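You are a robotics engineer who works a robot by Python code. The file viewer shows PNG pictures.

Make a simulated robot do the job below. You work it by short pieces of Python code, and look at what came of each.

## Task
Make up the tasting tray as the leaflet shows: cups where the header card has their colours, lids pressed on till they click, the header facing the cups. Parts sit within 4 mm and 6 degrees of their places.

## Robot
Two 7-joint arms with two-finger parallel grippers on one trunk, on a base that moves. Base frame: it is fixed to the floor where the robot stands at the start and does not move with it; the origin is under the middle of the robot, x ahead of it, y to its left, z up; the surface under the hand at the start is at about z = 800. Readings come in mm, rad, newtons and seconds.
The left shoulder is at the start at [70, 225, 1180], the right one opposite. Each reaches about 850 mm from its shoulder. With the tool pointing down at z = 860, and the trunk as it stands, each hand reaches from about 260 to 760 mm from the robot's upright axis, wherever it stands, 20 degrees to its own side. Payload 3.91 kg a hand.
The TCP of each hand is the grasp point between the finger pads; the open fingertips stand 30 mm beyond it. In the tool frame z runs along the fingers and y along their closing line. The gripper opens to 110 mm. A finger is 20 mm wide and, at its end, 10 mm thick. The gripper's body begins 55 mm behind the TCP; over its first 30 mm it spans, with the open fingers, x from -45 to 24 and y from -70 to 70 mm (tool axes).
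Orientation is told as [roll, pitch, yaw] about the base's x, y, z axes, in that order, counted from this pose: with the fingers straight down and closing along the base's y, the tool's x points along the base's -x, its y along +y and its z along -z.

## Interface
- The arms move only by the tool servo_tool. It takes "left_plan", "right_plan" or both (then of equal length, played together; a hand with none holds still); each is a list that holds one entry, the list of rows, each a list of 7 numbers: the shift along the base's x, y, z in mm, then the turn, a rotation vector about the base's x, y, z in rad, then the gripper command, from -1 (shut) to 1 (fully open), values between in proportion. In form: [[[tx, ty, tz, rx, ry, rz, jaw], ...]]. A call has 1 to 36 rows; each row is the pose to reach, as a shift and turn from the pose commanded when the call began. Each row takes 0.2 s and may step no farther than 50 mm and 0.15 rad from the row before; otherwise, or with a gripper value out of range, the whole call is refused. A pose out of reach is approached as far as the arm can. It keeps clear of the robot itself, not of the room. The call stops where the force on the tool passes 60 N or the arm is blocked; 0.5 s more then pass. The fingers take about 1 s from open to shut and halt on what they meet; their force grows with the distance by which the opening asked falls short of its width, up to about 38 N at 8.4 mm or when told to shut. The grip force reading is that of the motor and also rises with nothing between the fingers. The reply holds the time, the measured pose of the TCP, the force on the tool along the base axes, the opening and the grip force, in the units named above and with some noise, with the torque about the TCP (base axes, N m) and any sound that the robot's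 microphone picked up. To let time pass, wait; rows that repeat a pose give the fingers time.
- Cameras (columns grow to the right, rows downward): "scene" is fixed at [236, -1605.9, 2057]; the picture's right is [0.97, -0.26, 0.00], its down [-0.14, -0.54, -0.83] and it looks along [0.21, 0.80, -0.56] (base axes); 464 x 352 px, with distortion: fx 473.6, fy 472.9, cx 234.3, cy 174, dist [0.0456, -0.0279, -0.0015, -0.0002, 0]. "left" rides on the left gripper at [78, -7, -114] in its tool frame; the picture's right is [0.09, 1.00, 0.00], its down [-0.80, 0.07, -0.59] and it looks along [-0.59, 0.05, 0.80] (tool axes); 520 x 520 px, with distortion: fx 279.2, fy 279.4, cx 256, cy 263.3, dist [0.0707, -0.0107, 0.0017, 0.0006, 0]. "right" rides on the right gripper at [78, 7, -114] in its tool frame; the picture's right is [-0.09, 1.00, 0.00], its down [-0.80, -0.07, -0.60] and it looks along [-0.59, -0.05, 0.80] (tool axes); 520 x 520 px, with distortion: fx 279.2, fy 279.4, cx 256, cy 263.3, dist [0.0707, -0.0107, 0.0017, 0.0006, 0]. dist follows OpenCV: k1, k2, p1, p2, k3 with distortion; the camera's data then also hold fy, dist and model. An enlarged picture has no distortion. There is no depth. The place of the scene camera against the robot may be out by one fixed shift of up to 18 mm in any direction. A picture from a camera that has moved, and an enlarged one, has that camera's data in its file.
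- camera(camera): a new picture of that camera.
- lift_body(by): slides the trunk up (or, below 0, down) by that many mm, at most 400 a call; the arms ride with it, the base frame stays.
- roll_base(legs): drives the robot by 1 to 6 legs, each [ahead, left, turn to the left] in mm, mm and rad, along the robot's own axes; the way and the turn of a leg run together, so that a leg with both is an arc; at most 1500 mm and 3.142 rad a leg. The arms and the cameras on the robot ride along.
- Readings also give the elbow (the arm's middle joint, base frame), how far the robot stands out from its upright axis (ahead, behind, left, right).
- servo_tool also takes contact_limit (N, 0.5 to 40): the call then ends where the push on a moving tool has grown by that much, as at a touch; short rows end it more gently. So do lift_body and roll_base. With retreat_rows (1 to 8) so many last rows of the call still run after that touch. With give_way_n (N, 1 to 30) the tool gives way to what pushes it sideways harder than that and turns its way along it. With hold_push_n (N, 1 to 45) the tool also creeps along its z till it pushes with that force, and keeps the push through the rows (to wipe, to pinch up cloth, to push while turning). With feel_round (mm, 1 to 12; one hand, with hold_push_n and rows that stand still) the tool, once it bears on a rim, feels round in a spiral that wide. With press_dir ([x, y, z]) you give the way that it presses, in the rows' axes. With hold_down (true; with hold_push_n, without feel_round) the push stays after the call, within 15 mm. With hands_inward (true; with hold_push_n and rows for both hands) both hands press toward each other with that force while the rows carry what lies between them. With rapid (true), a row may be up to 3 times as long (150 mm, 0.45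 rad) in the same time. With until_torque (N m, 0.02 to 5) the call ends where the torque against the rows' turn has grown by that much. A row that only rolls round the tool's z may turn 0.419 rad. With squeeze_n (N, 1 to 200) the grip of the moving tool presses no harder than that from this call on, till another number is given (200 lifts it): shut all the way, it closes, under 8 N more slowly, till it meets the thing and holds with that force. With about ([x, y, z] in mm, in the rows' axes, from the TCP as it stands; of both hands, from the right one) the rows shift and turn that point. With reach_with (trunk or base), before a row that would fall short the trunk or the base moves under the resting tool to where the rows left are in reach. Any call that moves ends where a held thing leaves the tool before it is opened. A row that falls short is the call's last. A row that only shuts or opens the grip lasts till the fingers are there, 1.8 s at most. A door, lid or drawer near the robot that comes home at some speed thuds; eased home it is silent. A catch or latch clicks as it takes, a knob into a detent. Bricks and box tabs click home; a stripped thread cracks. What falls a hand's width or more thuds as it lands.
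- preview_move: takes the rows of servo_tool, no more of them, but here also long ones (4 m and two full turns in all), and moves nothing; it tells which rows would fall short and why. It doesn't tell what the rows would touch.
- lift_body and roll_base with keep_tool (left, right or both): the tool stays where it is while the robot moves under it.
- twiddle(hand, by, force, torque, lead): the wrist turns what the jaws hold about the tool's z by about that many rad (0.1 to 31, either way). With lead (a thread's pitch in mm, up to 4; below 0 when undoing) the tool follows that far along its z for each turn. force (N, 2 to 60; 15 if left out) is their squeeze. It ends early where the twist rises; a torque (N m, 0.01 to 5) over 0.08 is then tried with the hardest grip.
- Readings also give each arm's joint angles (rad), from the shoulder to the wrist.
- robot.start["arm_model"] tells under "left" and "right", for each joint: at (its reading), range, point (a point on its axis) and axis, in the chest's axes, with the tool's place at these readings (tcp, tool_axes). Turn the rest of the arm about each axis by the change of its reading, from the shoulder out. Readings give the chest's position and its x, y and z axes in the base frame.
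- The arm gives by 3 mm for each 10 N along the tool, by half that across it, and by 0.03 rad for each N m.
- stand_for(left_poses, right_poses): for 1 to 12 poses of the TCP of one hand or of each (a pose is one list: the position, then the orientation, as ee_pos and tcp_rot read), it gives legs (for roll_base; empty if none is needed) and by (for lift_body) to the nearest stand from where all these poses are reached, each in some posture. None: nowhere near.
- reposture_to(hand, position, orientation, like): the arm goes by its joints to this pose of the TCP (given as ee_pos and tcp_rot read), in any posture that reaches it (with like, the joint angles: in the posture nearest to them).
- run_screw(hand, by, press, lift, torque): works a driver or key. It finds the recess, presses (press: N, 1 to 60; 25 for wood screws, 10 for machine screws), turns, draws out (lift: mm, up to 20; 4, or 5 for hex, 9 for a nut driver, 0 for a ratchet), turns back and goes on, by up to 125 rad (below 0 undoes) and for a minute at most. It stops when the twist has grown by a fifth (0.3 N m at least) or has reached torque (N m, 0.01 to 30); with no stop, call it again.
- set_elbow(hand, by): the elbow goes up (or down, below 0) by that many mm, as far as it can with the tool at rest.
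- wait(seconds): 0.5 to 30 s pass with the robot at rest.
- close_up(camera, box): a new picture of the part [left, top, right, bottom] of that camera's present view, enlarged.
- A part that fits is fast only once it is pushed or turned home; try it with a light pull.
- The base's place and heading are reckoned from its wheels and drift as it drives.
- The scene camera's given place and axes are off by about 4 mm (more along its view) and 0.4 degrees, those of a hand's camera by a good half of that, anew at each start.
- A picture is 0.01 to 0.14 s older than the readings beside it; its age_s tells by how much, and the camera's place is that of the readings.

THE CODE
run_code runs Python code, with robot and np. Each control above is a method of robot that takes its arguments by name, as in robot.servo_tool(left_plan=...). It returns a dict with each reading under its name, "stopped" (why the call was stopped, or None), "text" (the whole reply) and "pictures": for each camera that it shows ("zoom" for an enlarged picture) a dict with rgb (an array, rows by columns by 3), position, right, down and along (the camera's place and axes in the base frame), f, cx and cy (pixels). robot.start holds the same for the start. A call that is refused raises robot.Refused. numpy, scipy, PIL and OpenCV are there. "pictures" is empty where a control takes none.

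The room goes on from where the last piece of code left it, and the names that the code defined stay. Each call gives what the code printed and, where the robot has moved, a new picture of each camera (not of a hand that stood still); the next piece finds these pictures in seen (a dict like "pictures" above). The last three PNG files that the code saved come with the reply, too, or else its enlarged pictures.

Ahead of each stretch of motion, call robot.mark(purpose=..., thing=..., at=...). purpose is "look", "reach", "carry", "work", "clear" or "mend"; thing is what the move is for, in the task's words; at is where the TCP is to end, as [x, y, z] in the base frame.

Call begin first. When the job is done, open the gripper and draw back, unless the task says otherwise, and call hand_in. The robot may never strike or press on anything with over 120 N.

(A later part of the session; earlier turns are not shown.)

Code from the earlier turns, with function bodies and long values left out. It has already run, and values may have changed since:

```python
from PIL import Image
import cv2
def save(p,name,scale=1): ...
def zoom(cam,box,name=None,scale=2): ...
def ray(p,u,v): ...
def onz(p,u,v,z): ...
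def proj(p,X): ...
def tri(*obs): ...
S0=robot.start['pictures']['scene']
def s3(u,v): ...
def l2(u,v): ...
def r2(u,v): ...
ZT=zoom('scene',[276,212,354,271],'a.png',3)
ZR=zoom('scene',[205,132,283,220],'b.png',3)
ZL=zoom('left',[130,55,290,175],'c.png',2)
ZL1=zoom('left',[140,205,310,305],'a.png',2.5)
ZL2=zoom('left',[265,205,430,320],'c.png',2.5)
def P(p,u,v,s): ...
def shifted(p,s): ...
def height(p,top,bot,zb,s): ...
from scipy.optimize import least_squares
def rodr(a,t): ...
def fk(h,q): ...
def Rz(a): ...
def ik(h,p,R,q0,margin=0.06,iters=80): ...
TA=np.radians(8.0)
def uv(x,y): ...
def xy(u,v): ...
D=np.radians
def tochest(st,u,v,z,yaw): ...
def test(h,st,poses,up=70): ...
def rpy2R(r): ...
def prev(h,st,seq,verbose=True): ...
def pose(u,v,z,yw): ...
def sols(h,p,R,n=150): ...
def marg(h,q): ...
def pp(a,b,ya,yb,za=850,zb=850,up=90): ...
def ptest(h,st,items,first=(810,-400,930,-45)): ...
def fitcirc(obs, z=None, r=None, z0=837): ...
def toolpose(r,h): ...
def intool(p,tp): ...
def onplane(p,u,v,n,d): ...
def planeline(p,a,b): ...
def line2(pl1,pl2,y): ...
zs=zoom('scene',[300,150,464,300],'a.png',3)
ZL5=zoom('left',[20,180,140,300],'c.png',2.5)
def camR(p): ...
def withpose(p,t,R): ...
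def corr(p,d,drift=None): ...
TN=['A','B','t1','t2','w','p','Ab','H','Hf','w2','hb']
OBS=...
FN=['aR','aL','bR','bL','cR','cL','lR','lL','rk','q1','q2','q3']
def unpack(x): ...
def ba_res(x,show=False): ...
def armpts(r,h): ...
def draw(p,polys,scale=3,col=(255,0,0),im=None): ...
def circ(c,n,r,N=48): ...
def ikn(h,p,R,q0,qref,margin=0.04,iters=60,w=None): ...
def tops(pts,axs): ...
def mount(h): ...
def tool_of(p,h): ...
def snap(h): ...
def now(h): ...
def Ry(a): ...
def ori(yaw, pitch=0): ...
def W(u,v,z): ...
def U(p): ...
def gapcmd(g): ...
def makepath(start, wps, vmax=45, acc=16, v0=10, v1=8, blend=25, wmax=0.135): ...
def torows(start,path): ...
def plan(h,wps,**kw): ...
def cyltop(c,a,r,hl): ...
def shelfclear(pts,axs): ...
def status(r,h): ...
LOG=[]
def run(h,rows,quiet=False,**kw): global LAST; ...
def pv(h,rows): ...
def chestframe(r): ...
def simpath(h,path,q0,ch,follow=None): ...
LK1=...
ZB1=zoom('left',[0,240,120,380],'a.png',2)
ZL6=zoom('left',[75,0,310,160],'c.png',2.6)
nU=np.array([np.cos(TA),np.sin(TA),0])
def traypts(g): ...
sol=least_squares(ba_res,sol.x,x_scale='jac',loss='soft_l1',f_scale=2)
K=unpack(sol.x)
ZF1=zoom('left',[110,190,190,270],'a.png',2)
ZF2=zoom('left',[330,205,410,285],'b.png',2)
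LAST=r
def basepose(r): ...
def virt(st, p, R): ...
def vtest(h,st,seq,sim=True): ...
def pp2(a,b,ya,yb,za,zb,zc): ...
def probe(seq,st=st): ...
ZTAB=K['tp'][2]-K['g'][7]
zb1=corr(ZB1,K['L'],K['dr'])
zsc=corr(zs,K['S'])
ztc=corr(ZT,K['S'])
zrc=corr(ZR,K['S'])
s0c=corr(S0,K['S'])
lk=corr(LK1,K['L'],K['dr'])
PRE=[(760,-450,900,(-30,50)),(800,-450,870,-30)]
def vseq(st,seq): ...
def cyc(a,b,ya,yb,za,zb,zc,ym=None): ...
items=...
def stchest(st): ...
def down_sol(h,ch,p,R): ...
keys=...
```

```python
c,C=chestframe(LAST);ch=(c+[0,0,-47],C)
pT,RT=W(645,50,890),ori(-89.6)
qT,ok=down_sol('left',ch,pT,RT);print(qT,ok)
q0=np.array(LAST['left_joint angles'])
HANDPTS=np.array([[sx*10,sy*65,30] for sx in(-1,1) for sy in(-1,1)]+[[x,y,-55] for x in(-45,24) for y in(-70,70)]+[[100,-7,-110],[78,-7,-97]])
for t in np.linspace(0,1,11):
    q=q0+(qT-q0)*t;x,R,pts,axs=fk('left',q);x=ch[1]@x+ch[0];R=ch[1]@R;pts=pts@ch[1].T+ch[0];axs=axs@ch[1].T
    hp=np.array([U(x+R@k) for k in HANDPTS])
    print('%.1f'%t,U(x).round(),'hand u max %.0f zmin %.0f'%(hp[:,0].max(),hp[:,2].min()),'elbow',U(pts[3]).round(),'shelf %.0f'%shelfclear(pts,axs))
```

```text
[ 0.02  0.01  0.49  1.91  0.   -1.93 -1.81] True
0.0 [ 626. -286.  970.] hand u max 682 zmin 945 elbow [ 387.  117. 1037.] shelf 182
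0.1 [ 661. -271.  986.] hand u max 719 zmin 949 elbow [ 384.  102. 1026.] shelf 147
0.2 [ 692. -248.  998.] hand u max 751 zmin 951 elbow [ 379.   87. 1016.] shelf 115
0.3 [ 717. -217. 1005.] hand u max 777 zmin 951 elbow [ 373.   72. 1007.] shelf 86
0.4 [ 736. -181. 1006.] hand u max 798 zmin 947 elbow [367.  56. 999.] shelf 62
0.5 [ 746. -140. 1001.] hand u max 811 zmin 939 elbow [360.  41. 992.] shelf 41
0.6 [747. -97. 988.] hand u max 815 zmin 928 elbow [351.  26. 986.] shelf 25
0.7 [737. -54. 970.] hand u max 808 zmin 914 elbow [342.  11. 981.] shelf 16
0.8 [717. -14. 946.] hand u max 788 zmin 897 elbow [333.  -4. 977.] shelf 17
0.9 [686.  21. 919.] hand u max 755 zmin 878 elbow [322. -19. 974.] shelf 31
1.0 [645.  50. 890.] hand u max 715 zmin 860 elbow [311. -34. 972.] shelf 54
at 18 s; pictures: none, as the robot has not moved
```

```python
def jointpath(ch,q0,qT,show=False):
    out=[]
    for t in np.linspace(0,1,11):
        q=q0+(qT-q0)*t;x,R,pts,axs=fk('left',q);x=ch[1]@x+ch[0];R=ch[1]@R;pts=pts@ch[1].T+ch[0];axs=axs@ch[1].T
        hp=np.array([U(x+R@k) for k in HANDPTS]);out.append((hp[:,0].max(),hp[:,2].min(),shelfclear(pts,axs)))
        if show: print('%.1f'%t,U(x).round(),out[-1])
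    out=np.array(out);return out[:,0].max().round(),out[:,1].min().round(),out[:,2].min().round()
for tg,yw in (((600,0,895),-70),((570,-30,895),-70),((560,-100,895),-60),((540,-30,895),-70),((580,20,895),-90)):
    qT,ok=down_sol('left',ch,W(*tg),ori(yw));print(tg,ok,qT,jointpath(ch,q0,qT))
```

```text
(600, 0, 895) True [-0.14 -0.05  0.37  2.09  0.   -1.94 -1.35] (np.float64(765.0), np.float64(865.0), np.float64(57.0))
(570, -30, 895) True [-0.25 -0.07  0.27  2.19  0.   -1.93 -1.26] (np.float64(737.0), np.float64(865.0), np.float64(85.0))
(560, -100, 895) True [-0.28 -0.01  0.03  2.21  0.   -1.93 -0.84] (np.float64(702.0), np.float64(865.0), np.float64(107.0))
(540, -30, 895) True [-0.36 -0.1   0.27  2.28  0.   -1.91 -1.27] (np.float64(719.0), np.float64(865.0), np.float64(106.0))
(580, 20, 895) True [-0.19 -0.09  0.44  2.15  0.   -1.94 -1.78] (np.float64(768.0), np.float64(865.0), np.float64(66.0))
at 18 s; pictures: none, as the robot has not moved
```

```python
robot.mark(purpose='reach',thing='long divider',at=[*map(float,xy(677,66)),853])
r=robot.lift_body(by=-47);LAST=r;status(r,'left')
ch=chestframe(LAST);pT,RT=W(570,-40,897),ori(-70)
qT,ok=down_sol('left',ch,pT,RT);print(qT,ok,jointpath(ch,np.array(r['left_joint angles']),qT))
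r=robot.reposture_to(hand='left',position=list(map(float,pT)),orientation=[0,0,float(TA+D(-70))],like=list(map(float,qT)));LAST=r;status(r,'left')
```

```text
left t=19.1 uvz=[ 629.73 -286.84  969.06] rpy=[  0.06 -55.12 -26.25] F=[-1.0, 0.1, -0.4] M=[-0.03, -0.01, -0.03] gap=109.9 grip=0.1
   q=[0.211, 0.693, -1.049, 2.215, 0.602, -1.051, 0.435] elbow=[ 390.  115. 1037.] chestz=1274.0 shelf=179 stopped=None
[-0.26 -0.06  0.24  2.2   0.   -1.93 -1.22] True (np.float64(732.0), np.float64(867.0), np.float64(88.0))
left t=21.9 uvz=[571.94 -40.45 896.33] rpy=[ -0.05   0.27 -70.08] F=[-0.2, -0.1, 0.0] M=[0.01, 0.01, 0.03] gap=109.9 grip=0.1
   q=[-0.267, -0.07, 0.244, 2.208, -0.01, -1.932, -1.225] elbow=[228. -43. 977.] chestz=1272.5 shelf=114 stopped=None
at 22 s; pictures: scene, right, left
```

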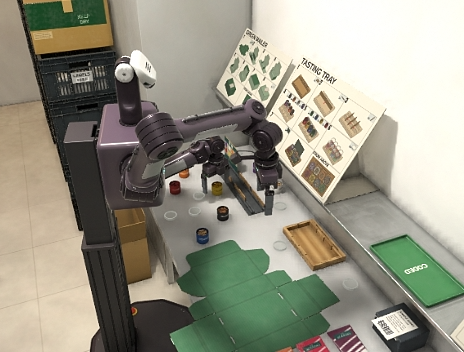

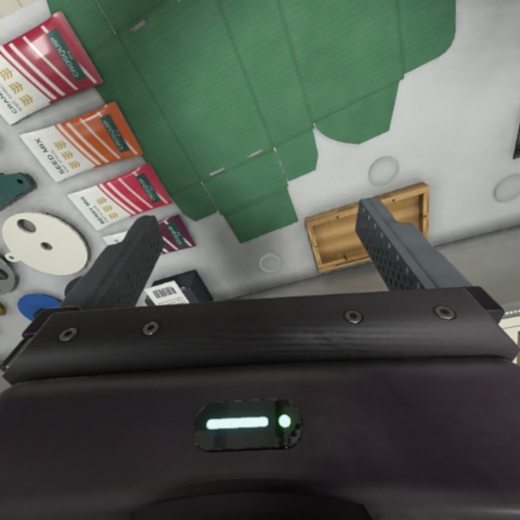

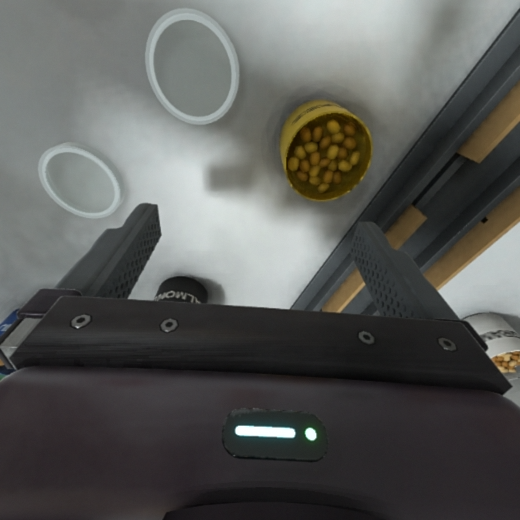

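```python
LOG.append(('left',toolpose(LAST,'left'),now('left'),LAST['left_joint angles']))
ZY=zoom('left',[265,90,385,210],'a.png',2);ZLB=zoom('left',[130,0,260,130],'b.png',2);ZD=zoom('left',[390,110,520,260],'c.png',2)
PRE=[(645,-250,885,-70)]
for sh,su0,sv0,cz in ((-19,385,-245,1273),(-15,380,-255,1273)):
    ax=np.array([su0,sv0,0])-Rz(D(sh))@np.array([70,225,0]);st=(ax[0],ax[1],sh,cz);print(st)
    for n,seq in items:
        t=vseq(st,seq)
        if t: print('   ',n,t)
```

```text
(np.float64(245.56086495518755), np.float64(-434.9519086978453), -19, 1273)
    long (n=10)  row 11, 12 (row 11: the arm would meet the robot's body; short by 0.0 mm and 1.693 rad; another posture of the arm reaches the la
    sA (n=10)  row 11, 12 (row 11: the arm would meet the robot's body; short by 0.0 mm and 1.728 rad; another posture of the arm reaches the la
    sB (n=10)  row 11, 12 (row 11: the arm would meet the robot's body; short by 0.0 mm and 1.693 rad; another posture of the arm reaches the la
    purple (n=10)  row 2, 3, 4, 5, 6, 7, 8, 9, 10, 11, 12 (row 2: the arm would meet the robot's body; short by 120.0 mm and 1.902 rad; another post
    white (n=10)  row 2, 3, 4, 5, 6, 7, 8, 9, 10, 11, 12 (row 2: the arm would meet the robot's body; short by 120.0 mm and 1.902 rad; another post
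    orange (n=10)  row 2, 3, 4, 5, 6, 7, 8, 9, 10, 11, 12 (row 2: the arm would meet the robot's body; short by 123.0 mm and 2.286 rad; another post
    black (n=10)  row 2, 3, 4, 5, 6, 7, 8, 9, 10, 11, 12 (row 2: the arm would meet the robot's body; short by 120.0 mm and 1.902 rad; another post
    red (n=10)  row 2, 3, 4, 5, 6, 7, 8, 9, 10, 11, 12 (row 2: the arm would meet the robot's body; short by 124.0 mm and 2.321 rad; another post
    green (n=10)  row 2, 3, 4, 5, 6, 7, 8, 9, 10, 11, 12 (row 2: the arm would meet the robot's body; short by 122.0 mm and 2.164 rad; another post
    yellow (n=10)  row 2, 3, 4, 5, 6, 7, 8, 9, 10, 11, 12 (row 2: the arm would meet the robot's body; short by 122.0 mm and 2.077 rad; another post
(np.float64(254.15090701169805), np.float64(-454.2159777578639), -15, 1273)
    long (n=10)  row 11, 12 (row 11: the arm would meet the robot's body; short by 0.0 mm and 1.693 rad; another posture of the arm reaches the la
    sA (n=10)  row 11, 12 (row 11: the arm would meet the robot's body; short by 0.0 mm and 1.728 rad; another posture of the arm reaches the la
    sB (n=10)  row 11, 12 (row 11: the arm would meet the robot's body; short by 0.0 mm and 1.728 rad; another posture of the arm reaches the la
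    purple (n=10)  row 2, 3, 4, 5, 6, 7, 8, 9, 10, 11, 12 (row 2: the arm would meet the robot's body; short by 118.0 mm and 1.885 rad; another post
    white (n=10)  row 2, 3, 4, 5, 6, 7, 8, 9, 10, 11, 12 (row 2: the arm would meet the robot's body; short by 118.0 mm and 1.885 rad; another post
    orange (n=10)  row 2, 3, 4, 5, 6, 7, 8, 9, 10, 11, 12 (row 2: the arm would meet the robot's body; short by 121.0 mm and 2.251 rad; another post
    black (n=10)  row 2, 3, 4, 5, 6, 7, 8, 9, 10, 11, 12 (row 2: the arm would meet the robot's body; short by 118.0 mm and 1.885 rad; another post
    red (n=10)  row 2, 3, 4, 5, 6, 7, 8, 9, 10, 11, 12 (row 2: the arm would meet the robot's body; short by 122.0 mm and 2.304 rad; another post
    green (n=10)  row 2, 3, 4, 5, 6, 7, 8, 9, 10, 11, 12 (row 2: the arm would meet the robot's body; short by 120.0 mm and 2.147 rad; another post
    yellow (n=10)  row 2, 3, 4, 5, 6, 7, 8, 9, 10, 11, 12 (row 2: the arm would meet the robot's body; short by 120.0 mm and 2.059 rad; another post
at 22 s; pictures: scene, a.png, b.png, c.png
```

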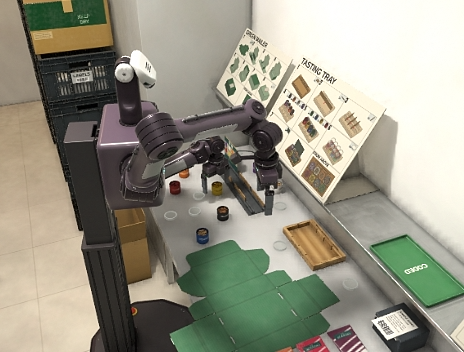

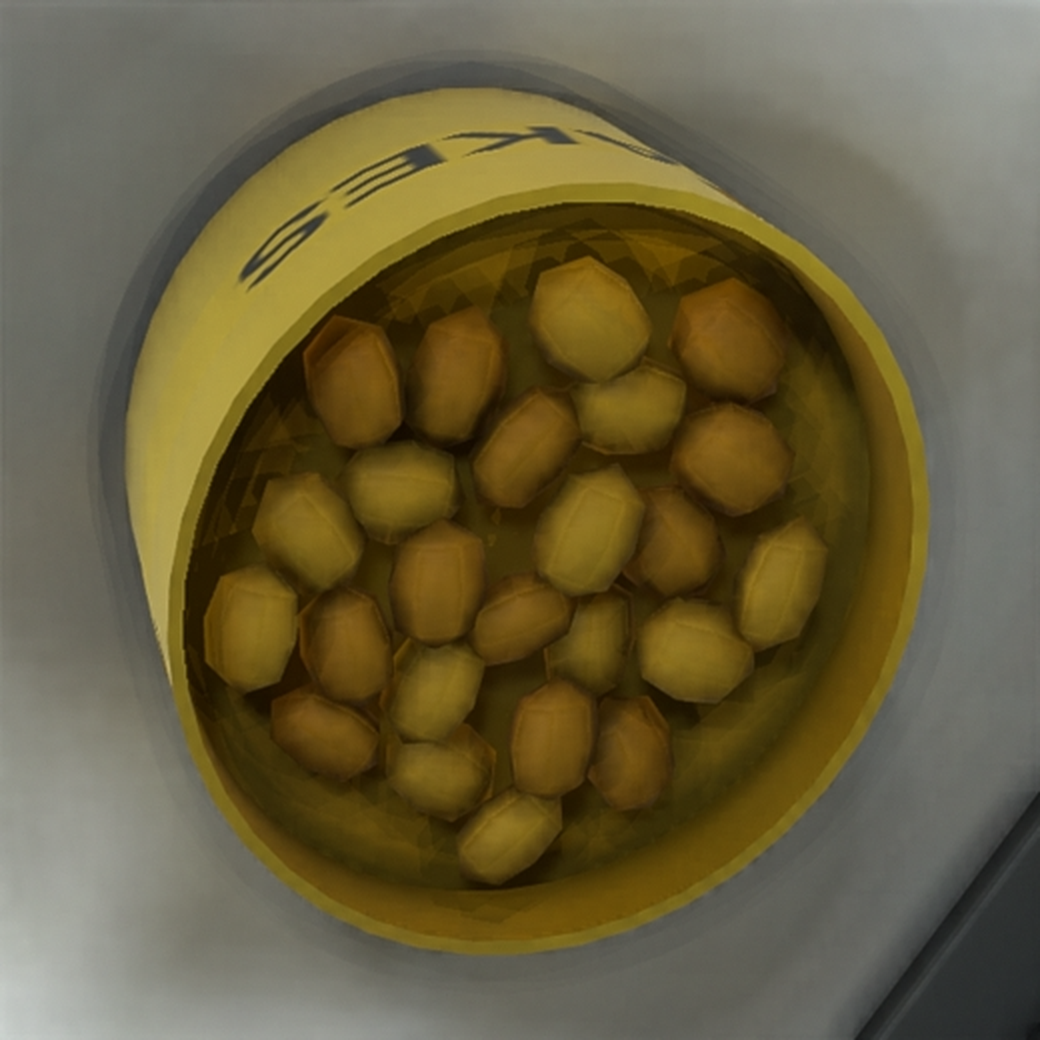

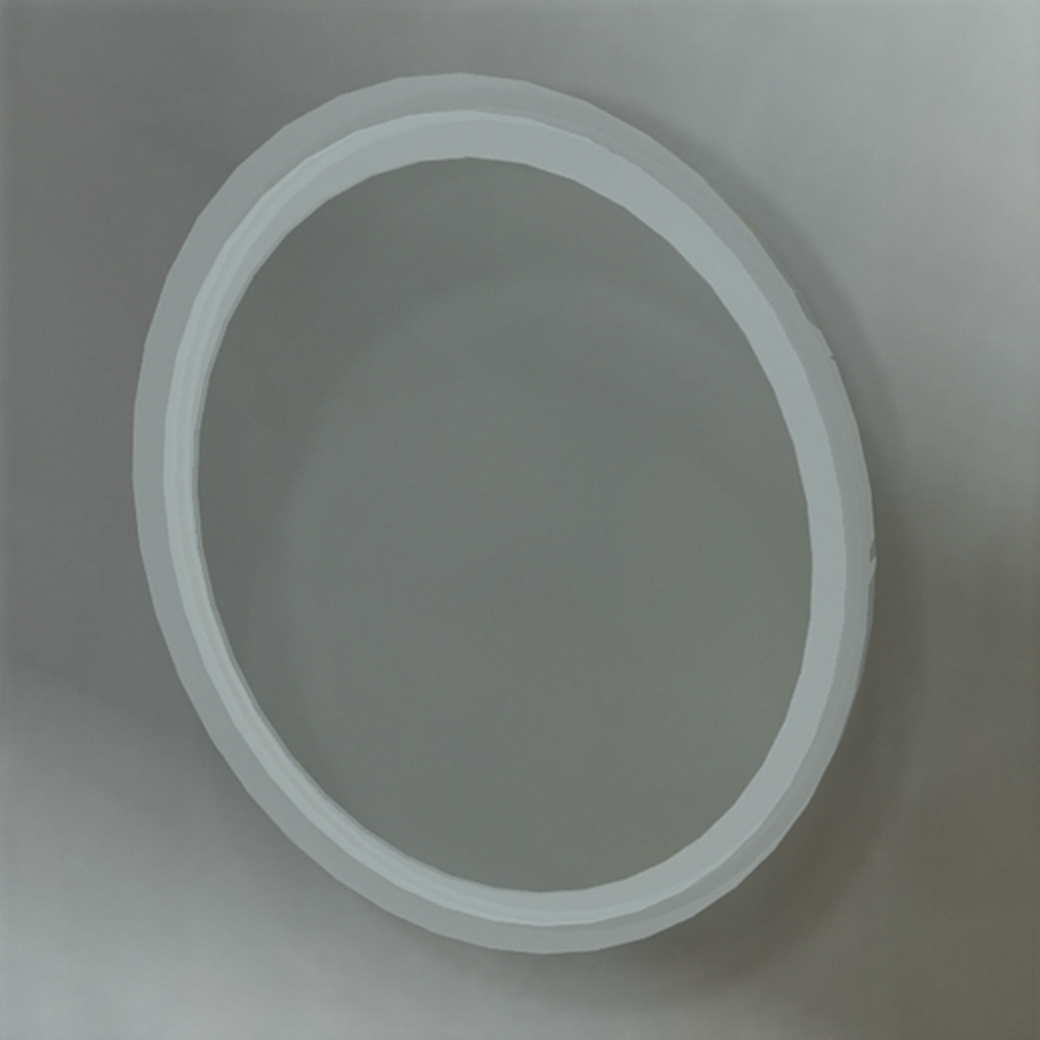

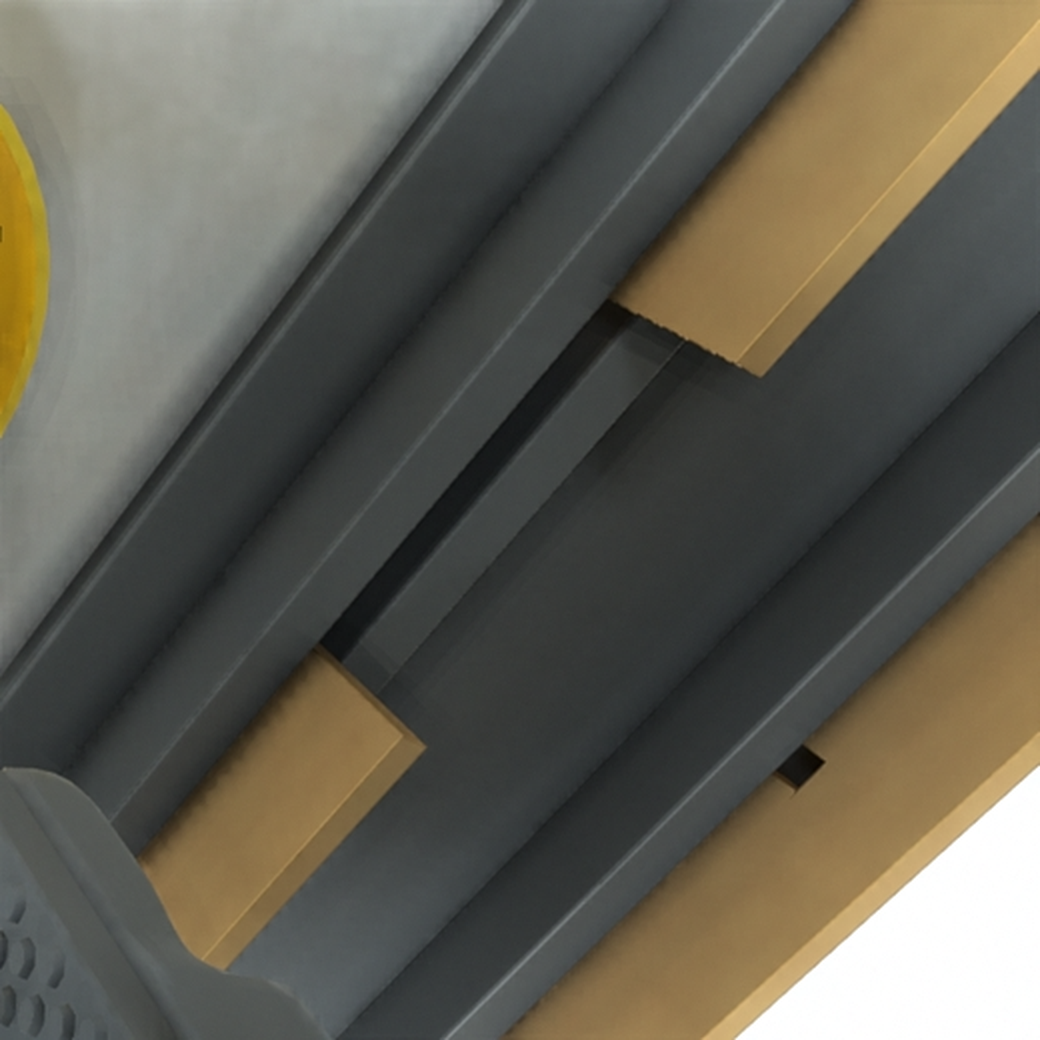

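```python
OBS.append((ZD,2,'L',1,dict(lR=(762,377),aL=(427,747))))
FOBS=[(ZF1,(610,187),(10,-1,30)),(ZF1,(661,591),(-10,-1,30)),(ZF2,(385,213),(10,1,30)),(ZF2,(256,585),(-10,1,30))]
_ba=ba_res
def ba_res(x,show=False):
    out=list(_ba(x[:-2],show));k=unpack(x[:-2]);yb,zt_=x[-2:]
    for p,px,(a,s,z) in FOBS:
        q=intool(corr(p,k['L']),tool_of(p,'left'))
        e=(proj(q,[a,s*yb,zt_])[0]+.5)*2-.5-np.array(px)
        if show: print('finger',e)
        out+=list(e/5)
    return np.array(out+[(yb-55.6)/0.3,(zt_-30)/0.3])
sol=least_squares(ba_res,np.r_[sol.x,55.6,30],x_scale='jac',loss='soft_l1',f_scale=2);K=unpack(sol.x[:-2]);ba_res(sol.x,True);print(sol.x[-2:])
np.set_printoptions(precision=4)
for c in('S','L','R','dr','tp'): print(c,K[c])
np.set_printoptions(precision=2)
print({k:float(v) for k,v in zip(TN,K['g'].round(2))})
for n,v in zip(FN,K['F']): print(n,v,uv(*v[:2]))
ZTAB=K['tp'][2]-K['g'][7]
def edge_pts(p,pts3,rad=6,sign=0,sig=1.0,chan=None,tlen=3):
    # for a 3D polyline: strongest edge along each normal; returns pixel points, strength
    im=p['rgb'].astype(np.float32);im=cv2.GaussianBlur(im,(0,0),sig)
    q=proj(p,pts3);t=np.gradient(q,axis=0);t/=np.linalg.norm(t,axis=1)[:,None]+1e-9;n=np.c_[t[:,1],-t[:,0]]
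    s=np.arange(-rad,rad+.01,0.25);out=[]
    for qi,ti,ni in zip(q,t,n):
        G=qi+s[None,:,None]*ni+np.arange(-tlen,tlen+1)[:,None,None]*ti
        if G[...,0].min()<1 or G[...,1].min()<1 or G[...,0].max()>im.shape[1]-2 or G[...,1].max()>im.shape[0]-2: out.append((np.nan,np.nan,0));continue
        v=cv2.remap(im,G[...,0].astype(np.float32),G[...,1].astype(np.float32),cv2.INTER_LINEAR).mean(0)
        if chan is not None: v=chan(v)[:,None]
        g=np.gradient(v,0.25,axis=0)
        m=np.linalg.norm(g,axis=1) if sign==0 else sign*g.mean(1)
        m=np.convolve(m,np.ones(5)/5,'same');i=int(np.argmax(m))
        if i<2 or i>len(s)-3: out.append((np.nan,np.nan,0));continue
        d=m[i-1]-2*m[i]+m[i+1];o=s[i]+(0.25*0.5*(m[i-1]-m[i+1])/d if d<0 else 0)
        out.append((*(qi+o*ni),m[i]))
    return np.array(out)
zy=corr(ZY,K['L'],K['dr']);zl1=corr(ZL1,K['L']);zlb=corr(ZLB,K['L'],K['dr']);zl=corr(ZL,K['L'])
o1=[P(zl1,u,v,2.5) for u,v in ((748,315),(1002,315),(875,431),(875,200),(790,402),(962,400))]
o2=[P(zy,u,v,2) for u,v in ((167,635),(930,515),(510,954),(610,183),(290,893),(760,872),(330,289),(820,262))]
print('yellow rim',fitcirc(o1+o2,z0=845))
o3=[P(zy,u,v,2) for u,v in ((126,450),(460,88),(230,203),(160,300),(340,117))]
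print('yellow bottom',fitcirc(o3,z=ZTAB),fitcirc(o3,z=ZTAB+1))
ob=[P(zlb,u,v,2) for u,v in ((133,460),(460,73),(545,953),(215,740),(200,215),(330,95),(380,905),(600,105))]
print('lid outer',fitcirc(ob,z=ZTAB+8),fitcirc(ob,z=ZTAB))
oi=[P(zlb,u,v,2) for u,v in ((197,470),(470,157),(545,892),(812,575),(300,772),(255,275),(735,810),(700,255))]
print('lid inner',fitcirc(oi,z=ZTAB),fitcirc(oi,z=ZTAB+8))
```

```text
L 1 {'iFL': (np.float64(-2.3), np.float64(-3.6)), 'l3': (np.float64(-4.0), np.float64(0.1)), 'hL1': (np.float64(-0.9), np.float64(-2.7))} rms 1.52
L 1 {'iFR': (np.float64(-2.6), np.float64(-1.1))} rms 1.19
R 1 {'l3': (np.float64(-0.8), np.float64(3.9)), 'r1': (np.float64(0.9), np.float64(-3.0))} rms 1.4
S 0 {'FRt': (np.float64(2.8), np.float64(0.7)), 'iBL': (np.float64(1.9), np.float64(-2.8)), 'BRb': (np.float64(-4.2), np.float64(2.2))} rms 1.85
L 0 {} rms 0.73
L 0 {} rms 0.59
L 1 {} rms 0.53
R 0 {} rms 1.11
S 0 {'aR': (np.float64(1.3), np.float64(3.0)), 'bR': (np.float64(0.5), np.float64(2.7))} rms 1.29
R 1 {} rms 0.45
S 0 {'q1': (np.float64(-0.6), np.float64(4.7)), 'q3': (np.float64(0.3), np.float64(-3.0))} rms 2.31
L 1 {'FRb': (np.float64(-2.7), np.float64(2.3)), 'iFL': (np.float64(-2.6), np.float64(-2.2)), 'iFR': (np.float64(-3.6), np.float64(-1.8)), 'iBL': (np.float64(0.9), np.float64(3.0)), 'iBRf': (np.float64(2.8), np.float64(1.4)), 'b2f': (np.float64(2.6), np.float64(0.3)), 'hR1': (np.float64(0.6), np.float64(-3.6)), 'f1d': (np.float64(2.6), np.float64(-0.2))} rms 1.74
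L 1 {} rms 0.28
finger [ 1.22 -6.37]
finger [1.14 1.5 ]
finger [ 1.52 -4.07]
finger [-2.15  5.69]
[55.81 29.87]
S [-11.2266  -4.6534   0.3931   0.0003  -0.0036  -0.0113]
L [-1.5788 -2.9752  0.5704 -0.0006  0.0021 -0.0054]
R [ 3.1355 -1.9298  1.3362 -0.0059  0.0011 -0.0025]
dr [ 1.5218 -1.5059  0.0004]
tp [ 864.5633 -348.7166  828.8248    0.1489]
{'A': 53.52, 'B': 107.49, 't1': 5.75, 't2': 4.31, 'w': 4.23, 'p': 53.92, 'Ab': 75.73, 'H': 26.27, 'Hf': 18.68, 'w2': 4.08, 'hb': 80.97}
aR [689.24 -23.57 836.58] [ 679.25 -119.26]
aL [672.6   92.48 836.35] [678.93  -2.03]
bR [733.12  53.89 836.51] [733.49 -48.66]
bL [716.44 169.48 836.39] [733.05  68.12]
cR [754.   -84.74 836.42] [ 734.86 -188.85]
cL [736.29  31.54 836.33] [733.51 -71.23]
lR [666.9  130.67 836.39] [678.6   36.58]
lL [633.78 352.68 836.32] [676.7  261.04]
rk [ 679.88 -107.77  803.8 ] [ 658.26 -201.35]
q1 [ 768.25 -310.87 1187.72] [ 717.51 -414.77]
q2 [ 776.57 -322.22 1198.16] [ 724.17 -427.16]
q3 [ 784.72 -326.26 1208.64] [ 731.68 -432.29]
yellow rim (array([587.19,  86.45,  23.92, 848.63]), np.float64(0.9718535425023695))
yellow bottom (array([588.45,  86.22,  24.42, 837.  ]), np.float64(0.17189687021095068)) (array([588.16,  86.3 ,  24.3 , 837.  ]), np.float64(0.17106213487217659))
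lid outer (array([503.45,  76.21,  26.3 , 837.  ]), np.float64(0.14859525123075912)) (array([502.41,  75.09,  27.36, 837.  ]), np.float64(0.15460122854925729))
lid inner (array([502.6 ,  75.18,  23.04, 837.  ]), np.float64(0.5060420420016101)) (array([503.62,  76.3 ,  22.14, 837.  ]), np.float64(0.48638322630660014))
at 22 s; pictures: none, as the robot has not moved
```

```python
ZLA=zoom('left',[30,130,130,230])
def enh(p,s=2,lo=None,hi=None):
    a=np.array(Image.fromarray(p['rgb']).resize((int(p['rgb'].shape[1]*s),int(p['rgb'].shape[0]*s)),Image.LANCZOS)).astype(float)
    lo=np.percentile(a,1) if lo is None else lo;hi=np.percentile(a,99.5) if hi is None else hi
    return np.clip((a-lo)/(hi-lo)*255,0,255).astype(np.uint8)
save(enh(ZLA),'a.png')
save(enh(dict(rgb=ZL5['rgb'][300:450,40:220]),7),'b.png')
save(enh(dict(rgb=ZL6['rgb'][0:70,115:285]),7),'c.png')
```

```text
at 22 s; pictures: a.png, b.png, c.png
```

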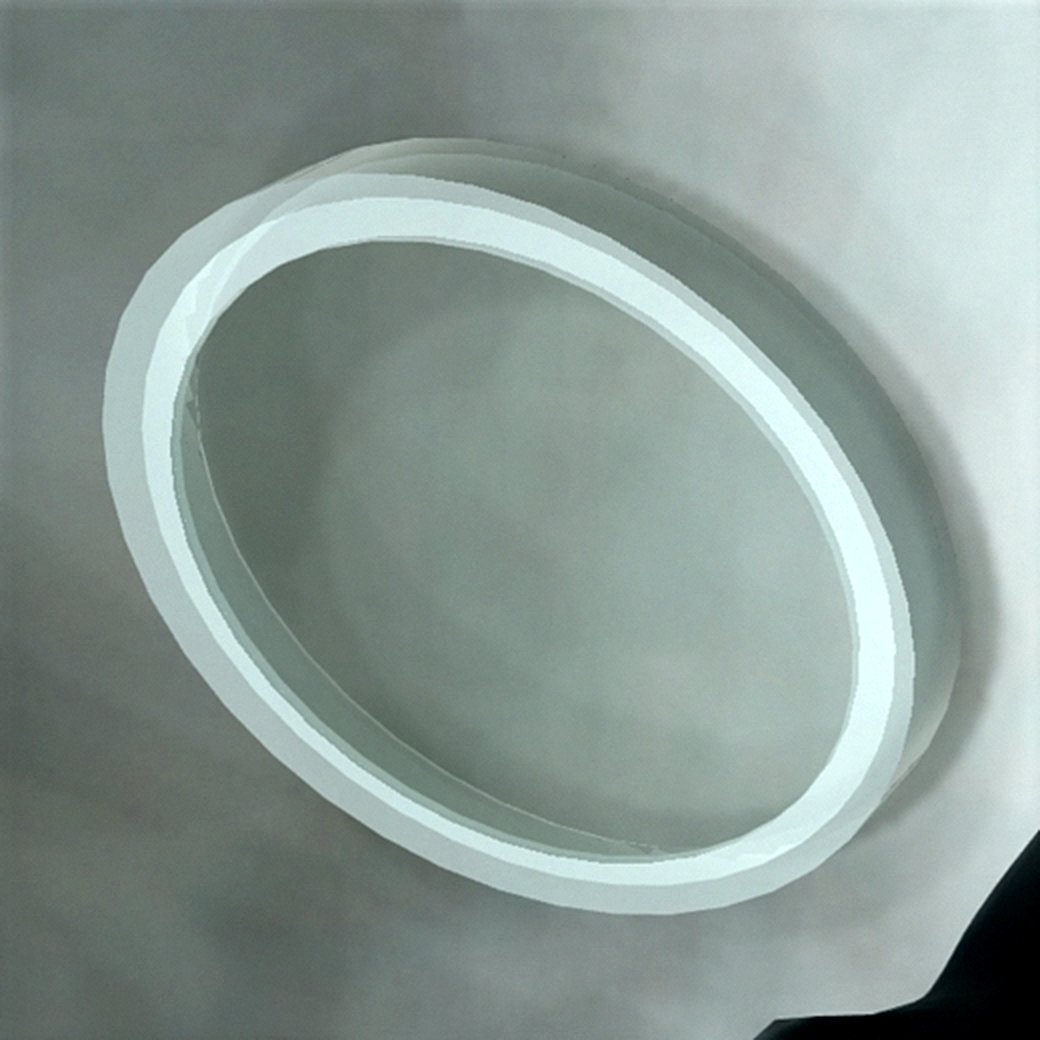

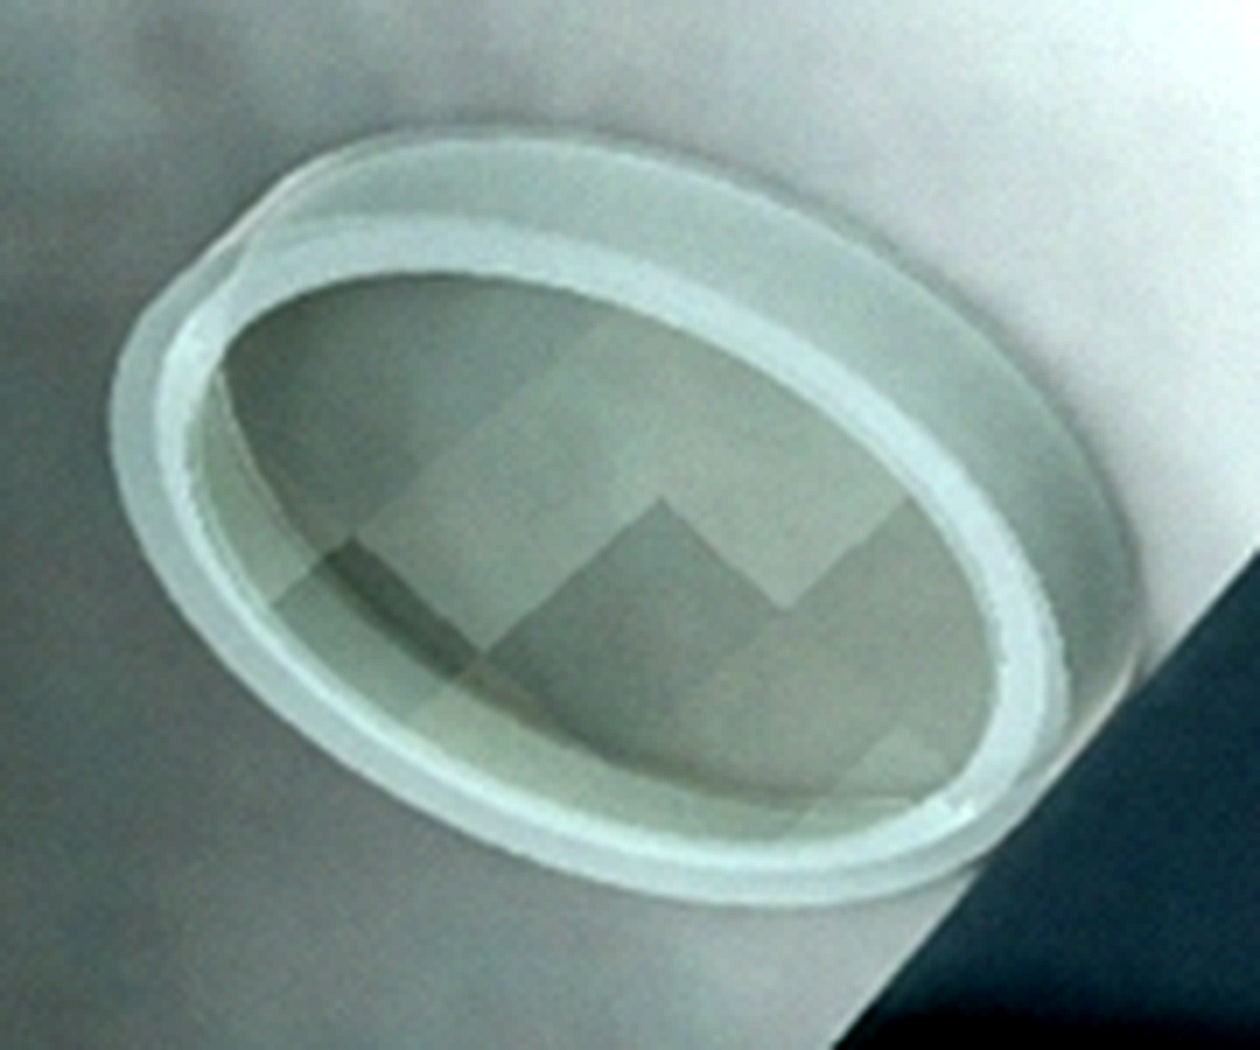

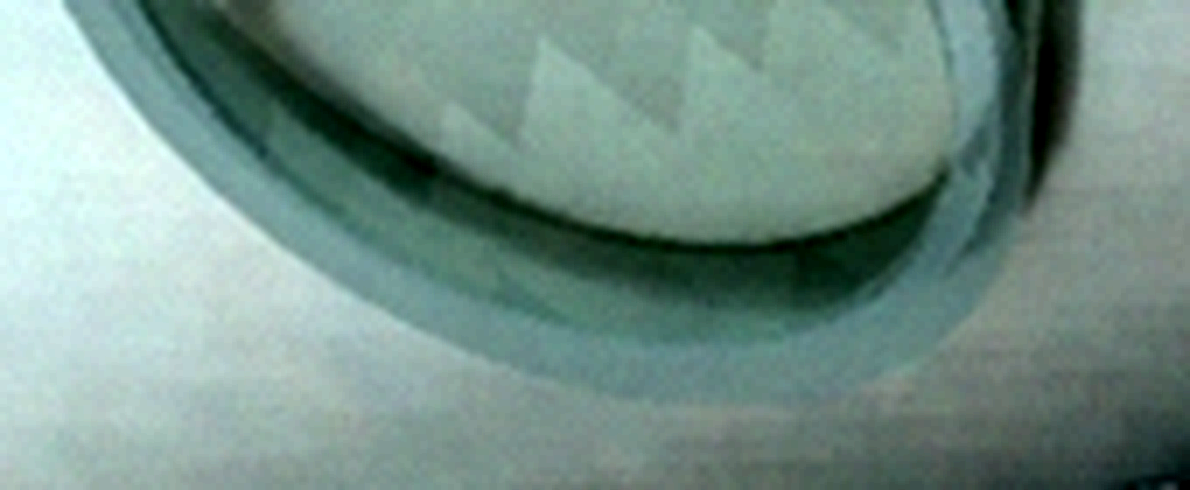

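```python
zla=corr(ZLA,K['L'],K['dr'])
ot=[P(zla,u,v,2) for u,v in ((104,420),(385,174),(915,680),(645,914),(250,712),(150,272),(720,335),(850,845),(430,852))]
ob=[P(zla,u,v,2) for u,v in ((455,138),(962,600),(740,250),(610,172),(870,385))]
for h in (7,8,9,10): print(h,fitcirc(ot,z=ZTAB+h))
print('bottom',fitcirc(ob,z=ZTAB),fitcirc(ob,z=ZTAB,r=26.3))
for h in (43,44,45,46): print(h,fitcirc(o2,z=ZTAB+h))
print(ZTAB)
# world (start frame) -> wheel frame of the present stand
def to_odo(X,dr): c=np.array([196,-213.5,0]);return Rz(-dr[2])@(np.array(X)-c-[dr[0],dr[1],0])+c
F=dict(zip(FN,K['F']));lR,lL=to_odo(F['lR'],K['dr']),to_odo(F['lL'],K['dr']);print(U(lR),U(lL),np.linalg.norm(lL-lR))
```

```text
7 (array([465.6 , -28.83,  26.04, 837.  ]), np.float64(1.064210968739939))
8 (array([465.92, -28.16,  25.91, 837.  ]), np.float64(1.058861285761985))
9 (array([466.24, -27.49,  25.78, 837.  ]), np.float64(1.0535116042570003))
10 (array([466.56, -26.83,  25.65, 837.  ]), np.float64(1.0481619260850294))
bottom (array([465.45, -29.08,  27.23, 837.  ]), np.float64(0.2260606028574479)) (array([465.81, -28.06,  24.  , 837.  ]), np.float64(0.3090035312906956))
43 (array([588.6 ,  86.04,  24.48, 837.  ]), np.float64(0.5954625107461027))
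44 (array([588.24,  86.15,  24.33, 837.  ]), np.float64(0.5918077928510534))
45 (array([587.87,  86.26,  24.18, 837.  ]), np.float64(0.5881530749191981))
46 (array([587.51,  86.37,  24.03, 837.  ]), np.float64(0.5844983568730449))
802.5531816158152
[677.4   38.1  836.39] [675.58 262.55 836.32] 224.46267861304867
at 22 s; pictures: none, as the robot has not moved
```

```python
zl2=corr(ZL2,K['L']);print('header right edge',[U(to_odo(onplane(*P(zl2,u,v,2.5),nU,730.3),K['dr'])) for u,v in ((350,720),(424,1038))])
def cl(p,h='left'): return corr(p,K['L'] if h=='left' else K['R'])
def setjaw(rows,j,start=0):
    for r_ in rows[start:]: r_[6]=j
    return rows
def check(h,path,q0=None,follow=True):
    o=simpath(h,path,LAST[h+'_joint angles'] if q0 is None else q0,chestframe(LAST))
    print('sim ok',all(k[1] for k in o),'J6',min(k[0][5] for k in o).round(2),max(k[0][5] for k in o).round(2),'J5',min(k[0][4] for k in o).round(2),max(k[0][4] for k in o).round(2),'shelf %.0f'%min(shelfclear(k[2],k[3]) for k in o),'end q',o[-1][0])
Rg=ori(-89.54)
rows,path=plan('left',[(W(668,60,882),Rg),(W(675.7,66,872),Rg),(W(675.7,66,852.5),Rg)],vmax=32,blend=12,v1=5,acc=10)
setjaw(rows,gapcmd(20));check('left',path)
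if pv('left',rows):
    robot.mark(purpose='reach',thing='long divider',at=list(map(float,path[-1][0])))
    r=run('left',rows)
    ZG=zoom('left',[170,0,370,330],'a.png',2.5)
```

```text
header right edge [array([729.12,  96.45, 817.99]), array([729.12,  95.65, 916.23])]
sim ok True J6 -1.94 -1.81 J5 -0.12 -0.02 shelf 54 end q [ 0.1   0.03  0.55  1.71 -0.12 -1.81 -1.75]
9 rows: every row is in reach
left t=24.7 uvz=[674.62  66.74 853.59] rpy=[ -0.13  -0.08 -89.12] F=[-0.2, 0.7, 0.1] M=[-0.04, 0.02, 0.0] gap=20.0 grip=0.1
   q=[0.091, 0.014, 0.565, 1.733, -0.134, -1.819, -1.745] elbow=[336. -36. 975.] chestz=1273.5 shelf=77 stopped=None
   !! ["left joints allow a turn about the tool's z of: [1.92, -1.396]"]
at 25 s; pictures: scene, left, a.png
```

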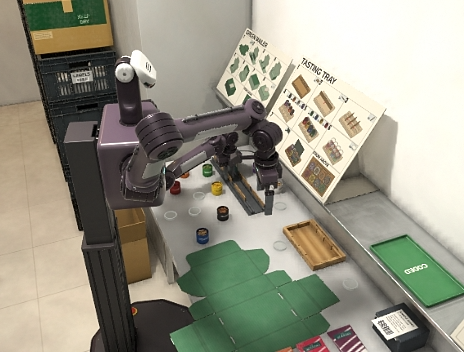

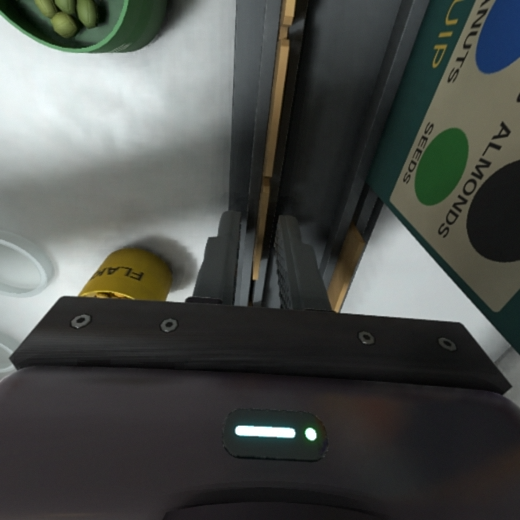

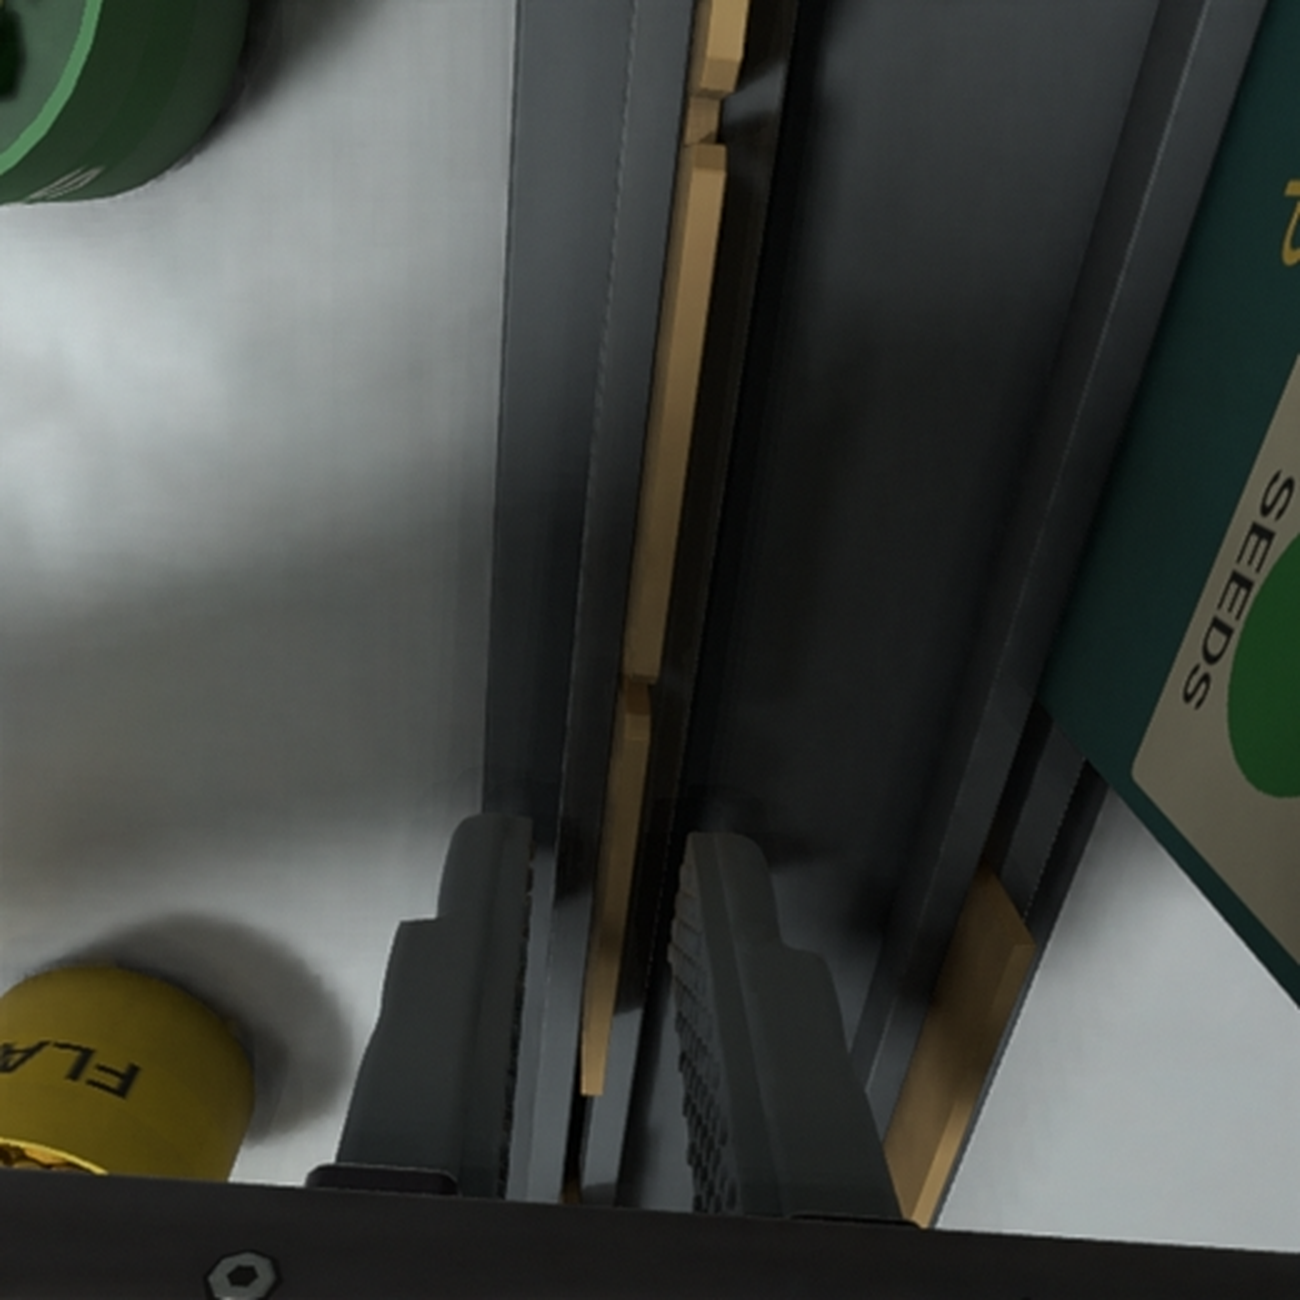

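```python
zg=cl(ZG);tp=tool_of(ZG,'left');zgt=intool(zg,tp);print(U(tp[0]))
for n,(u,v) in dict(b1=(725,178),f1=(691,175),b2=(657,668),f2=(629,666),b3=(649,735),f3=(624,733),b4=(602,1094),f4=(583,1093),n2a=(722,62)).items():
    X=onz(*P(zg,u,v,2.5),836.4);print(n,U(X),tp[1].T@(X-tp[0]))
for n,(u,v) in dict(tipL=(532,819),tipR=(688,833)).items(): print(n,onplane(*P(zgt,u,v,2.5),[0,0,1],30))
ZG2=zoom('left',[230,160,310,300],'a.png',2);ZG3=zoom('left',[240,0,320,80],'b.png',2)
```

```text
[674.62  66.74 853.59]
b1 [676.24 147.75 836.4 ] [80.99  2.9  17.07]
f1 [673.15 147.63 836.4 ] [80.92 -0.19 17.08]
b2 [676.39 102.8  836.4 ] [36.05  2.36 17.14]
f2 [673.19 102.68 836.4 ] [35.97 -0.84 17.14]
b3 [676.56  94.8  836.4 ] [28.04  2.41 17.15]
f3 [673.6   94.72 836.4 ] [28.01 -0.55 17.15]
b4 [677.19  39.48 836.4 ] [-27.28   2.19  17.22]
f4 [674.4   39.36 836.4 ] [-27.36  -0.6   17.23]
n2a [674.58 155.64 836.4 ] [88.91  1.36 17.07]
tipL [  9.58 -10.89  30.  ]
tipR [ 9.48 10.52 30.  ]
at 25 s; pictures: a.png, b.png
```

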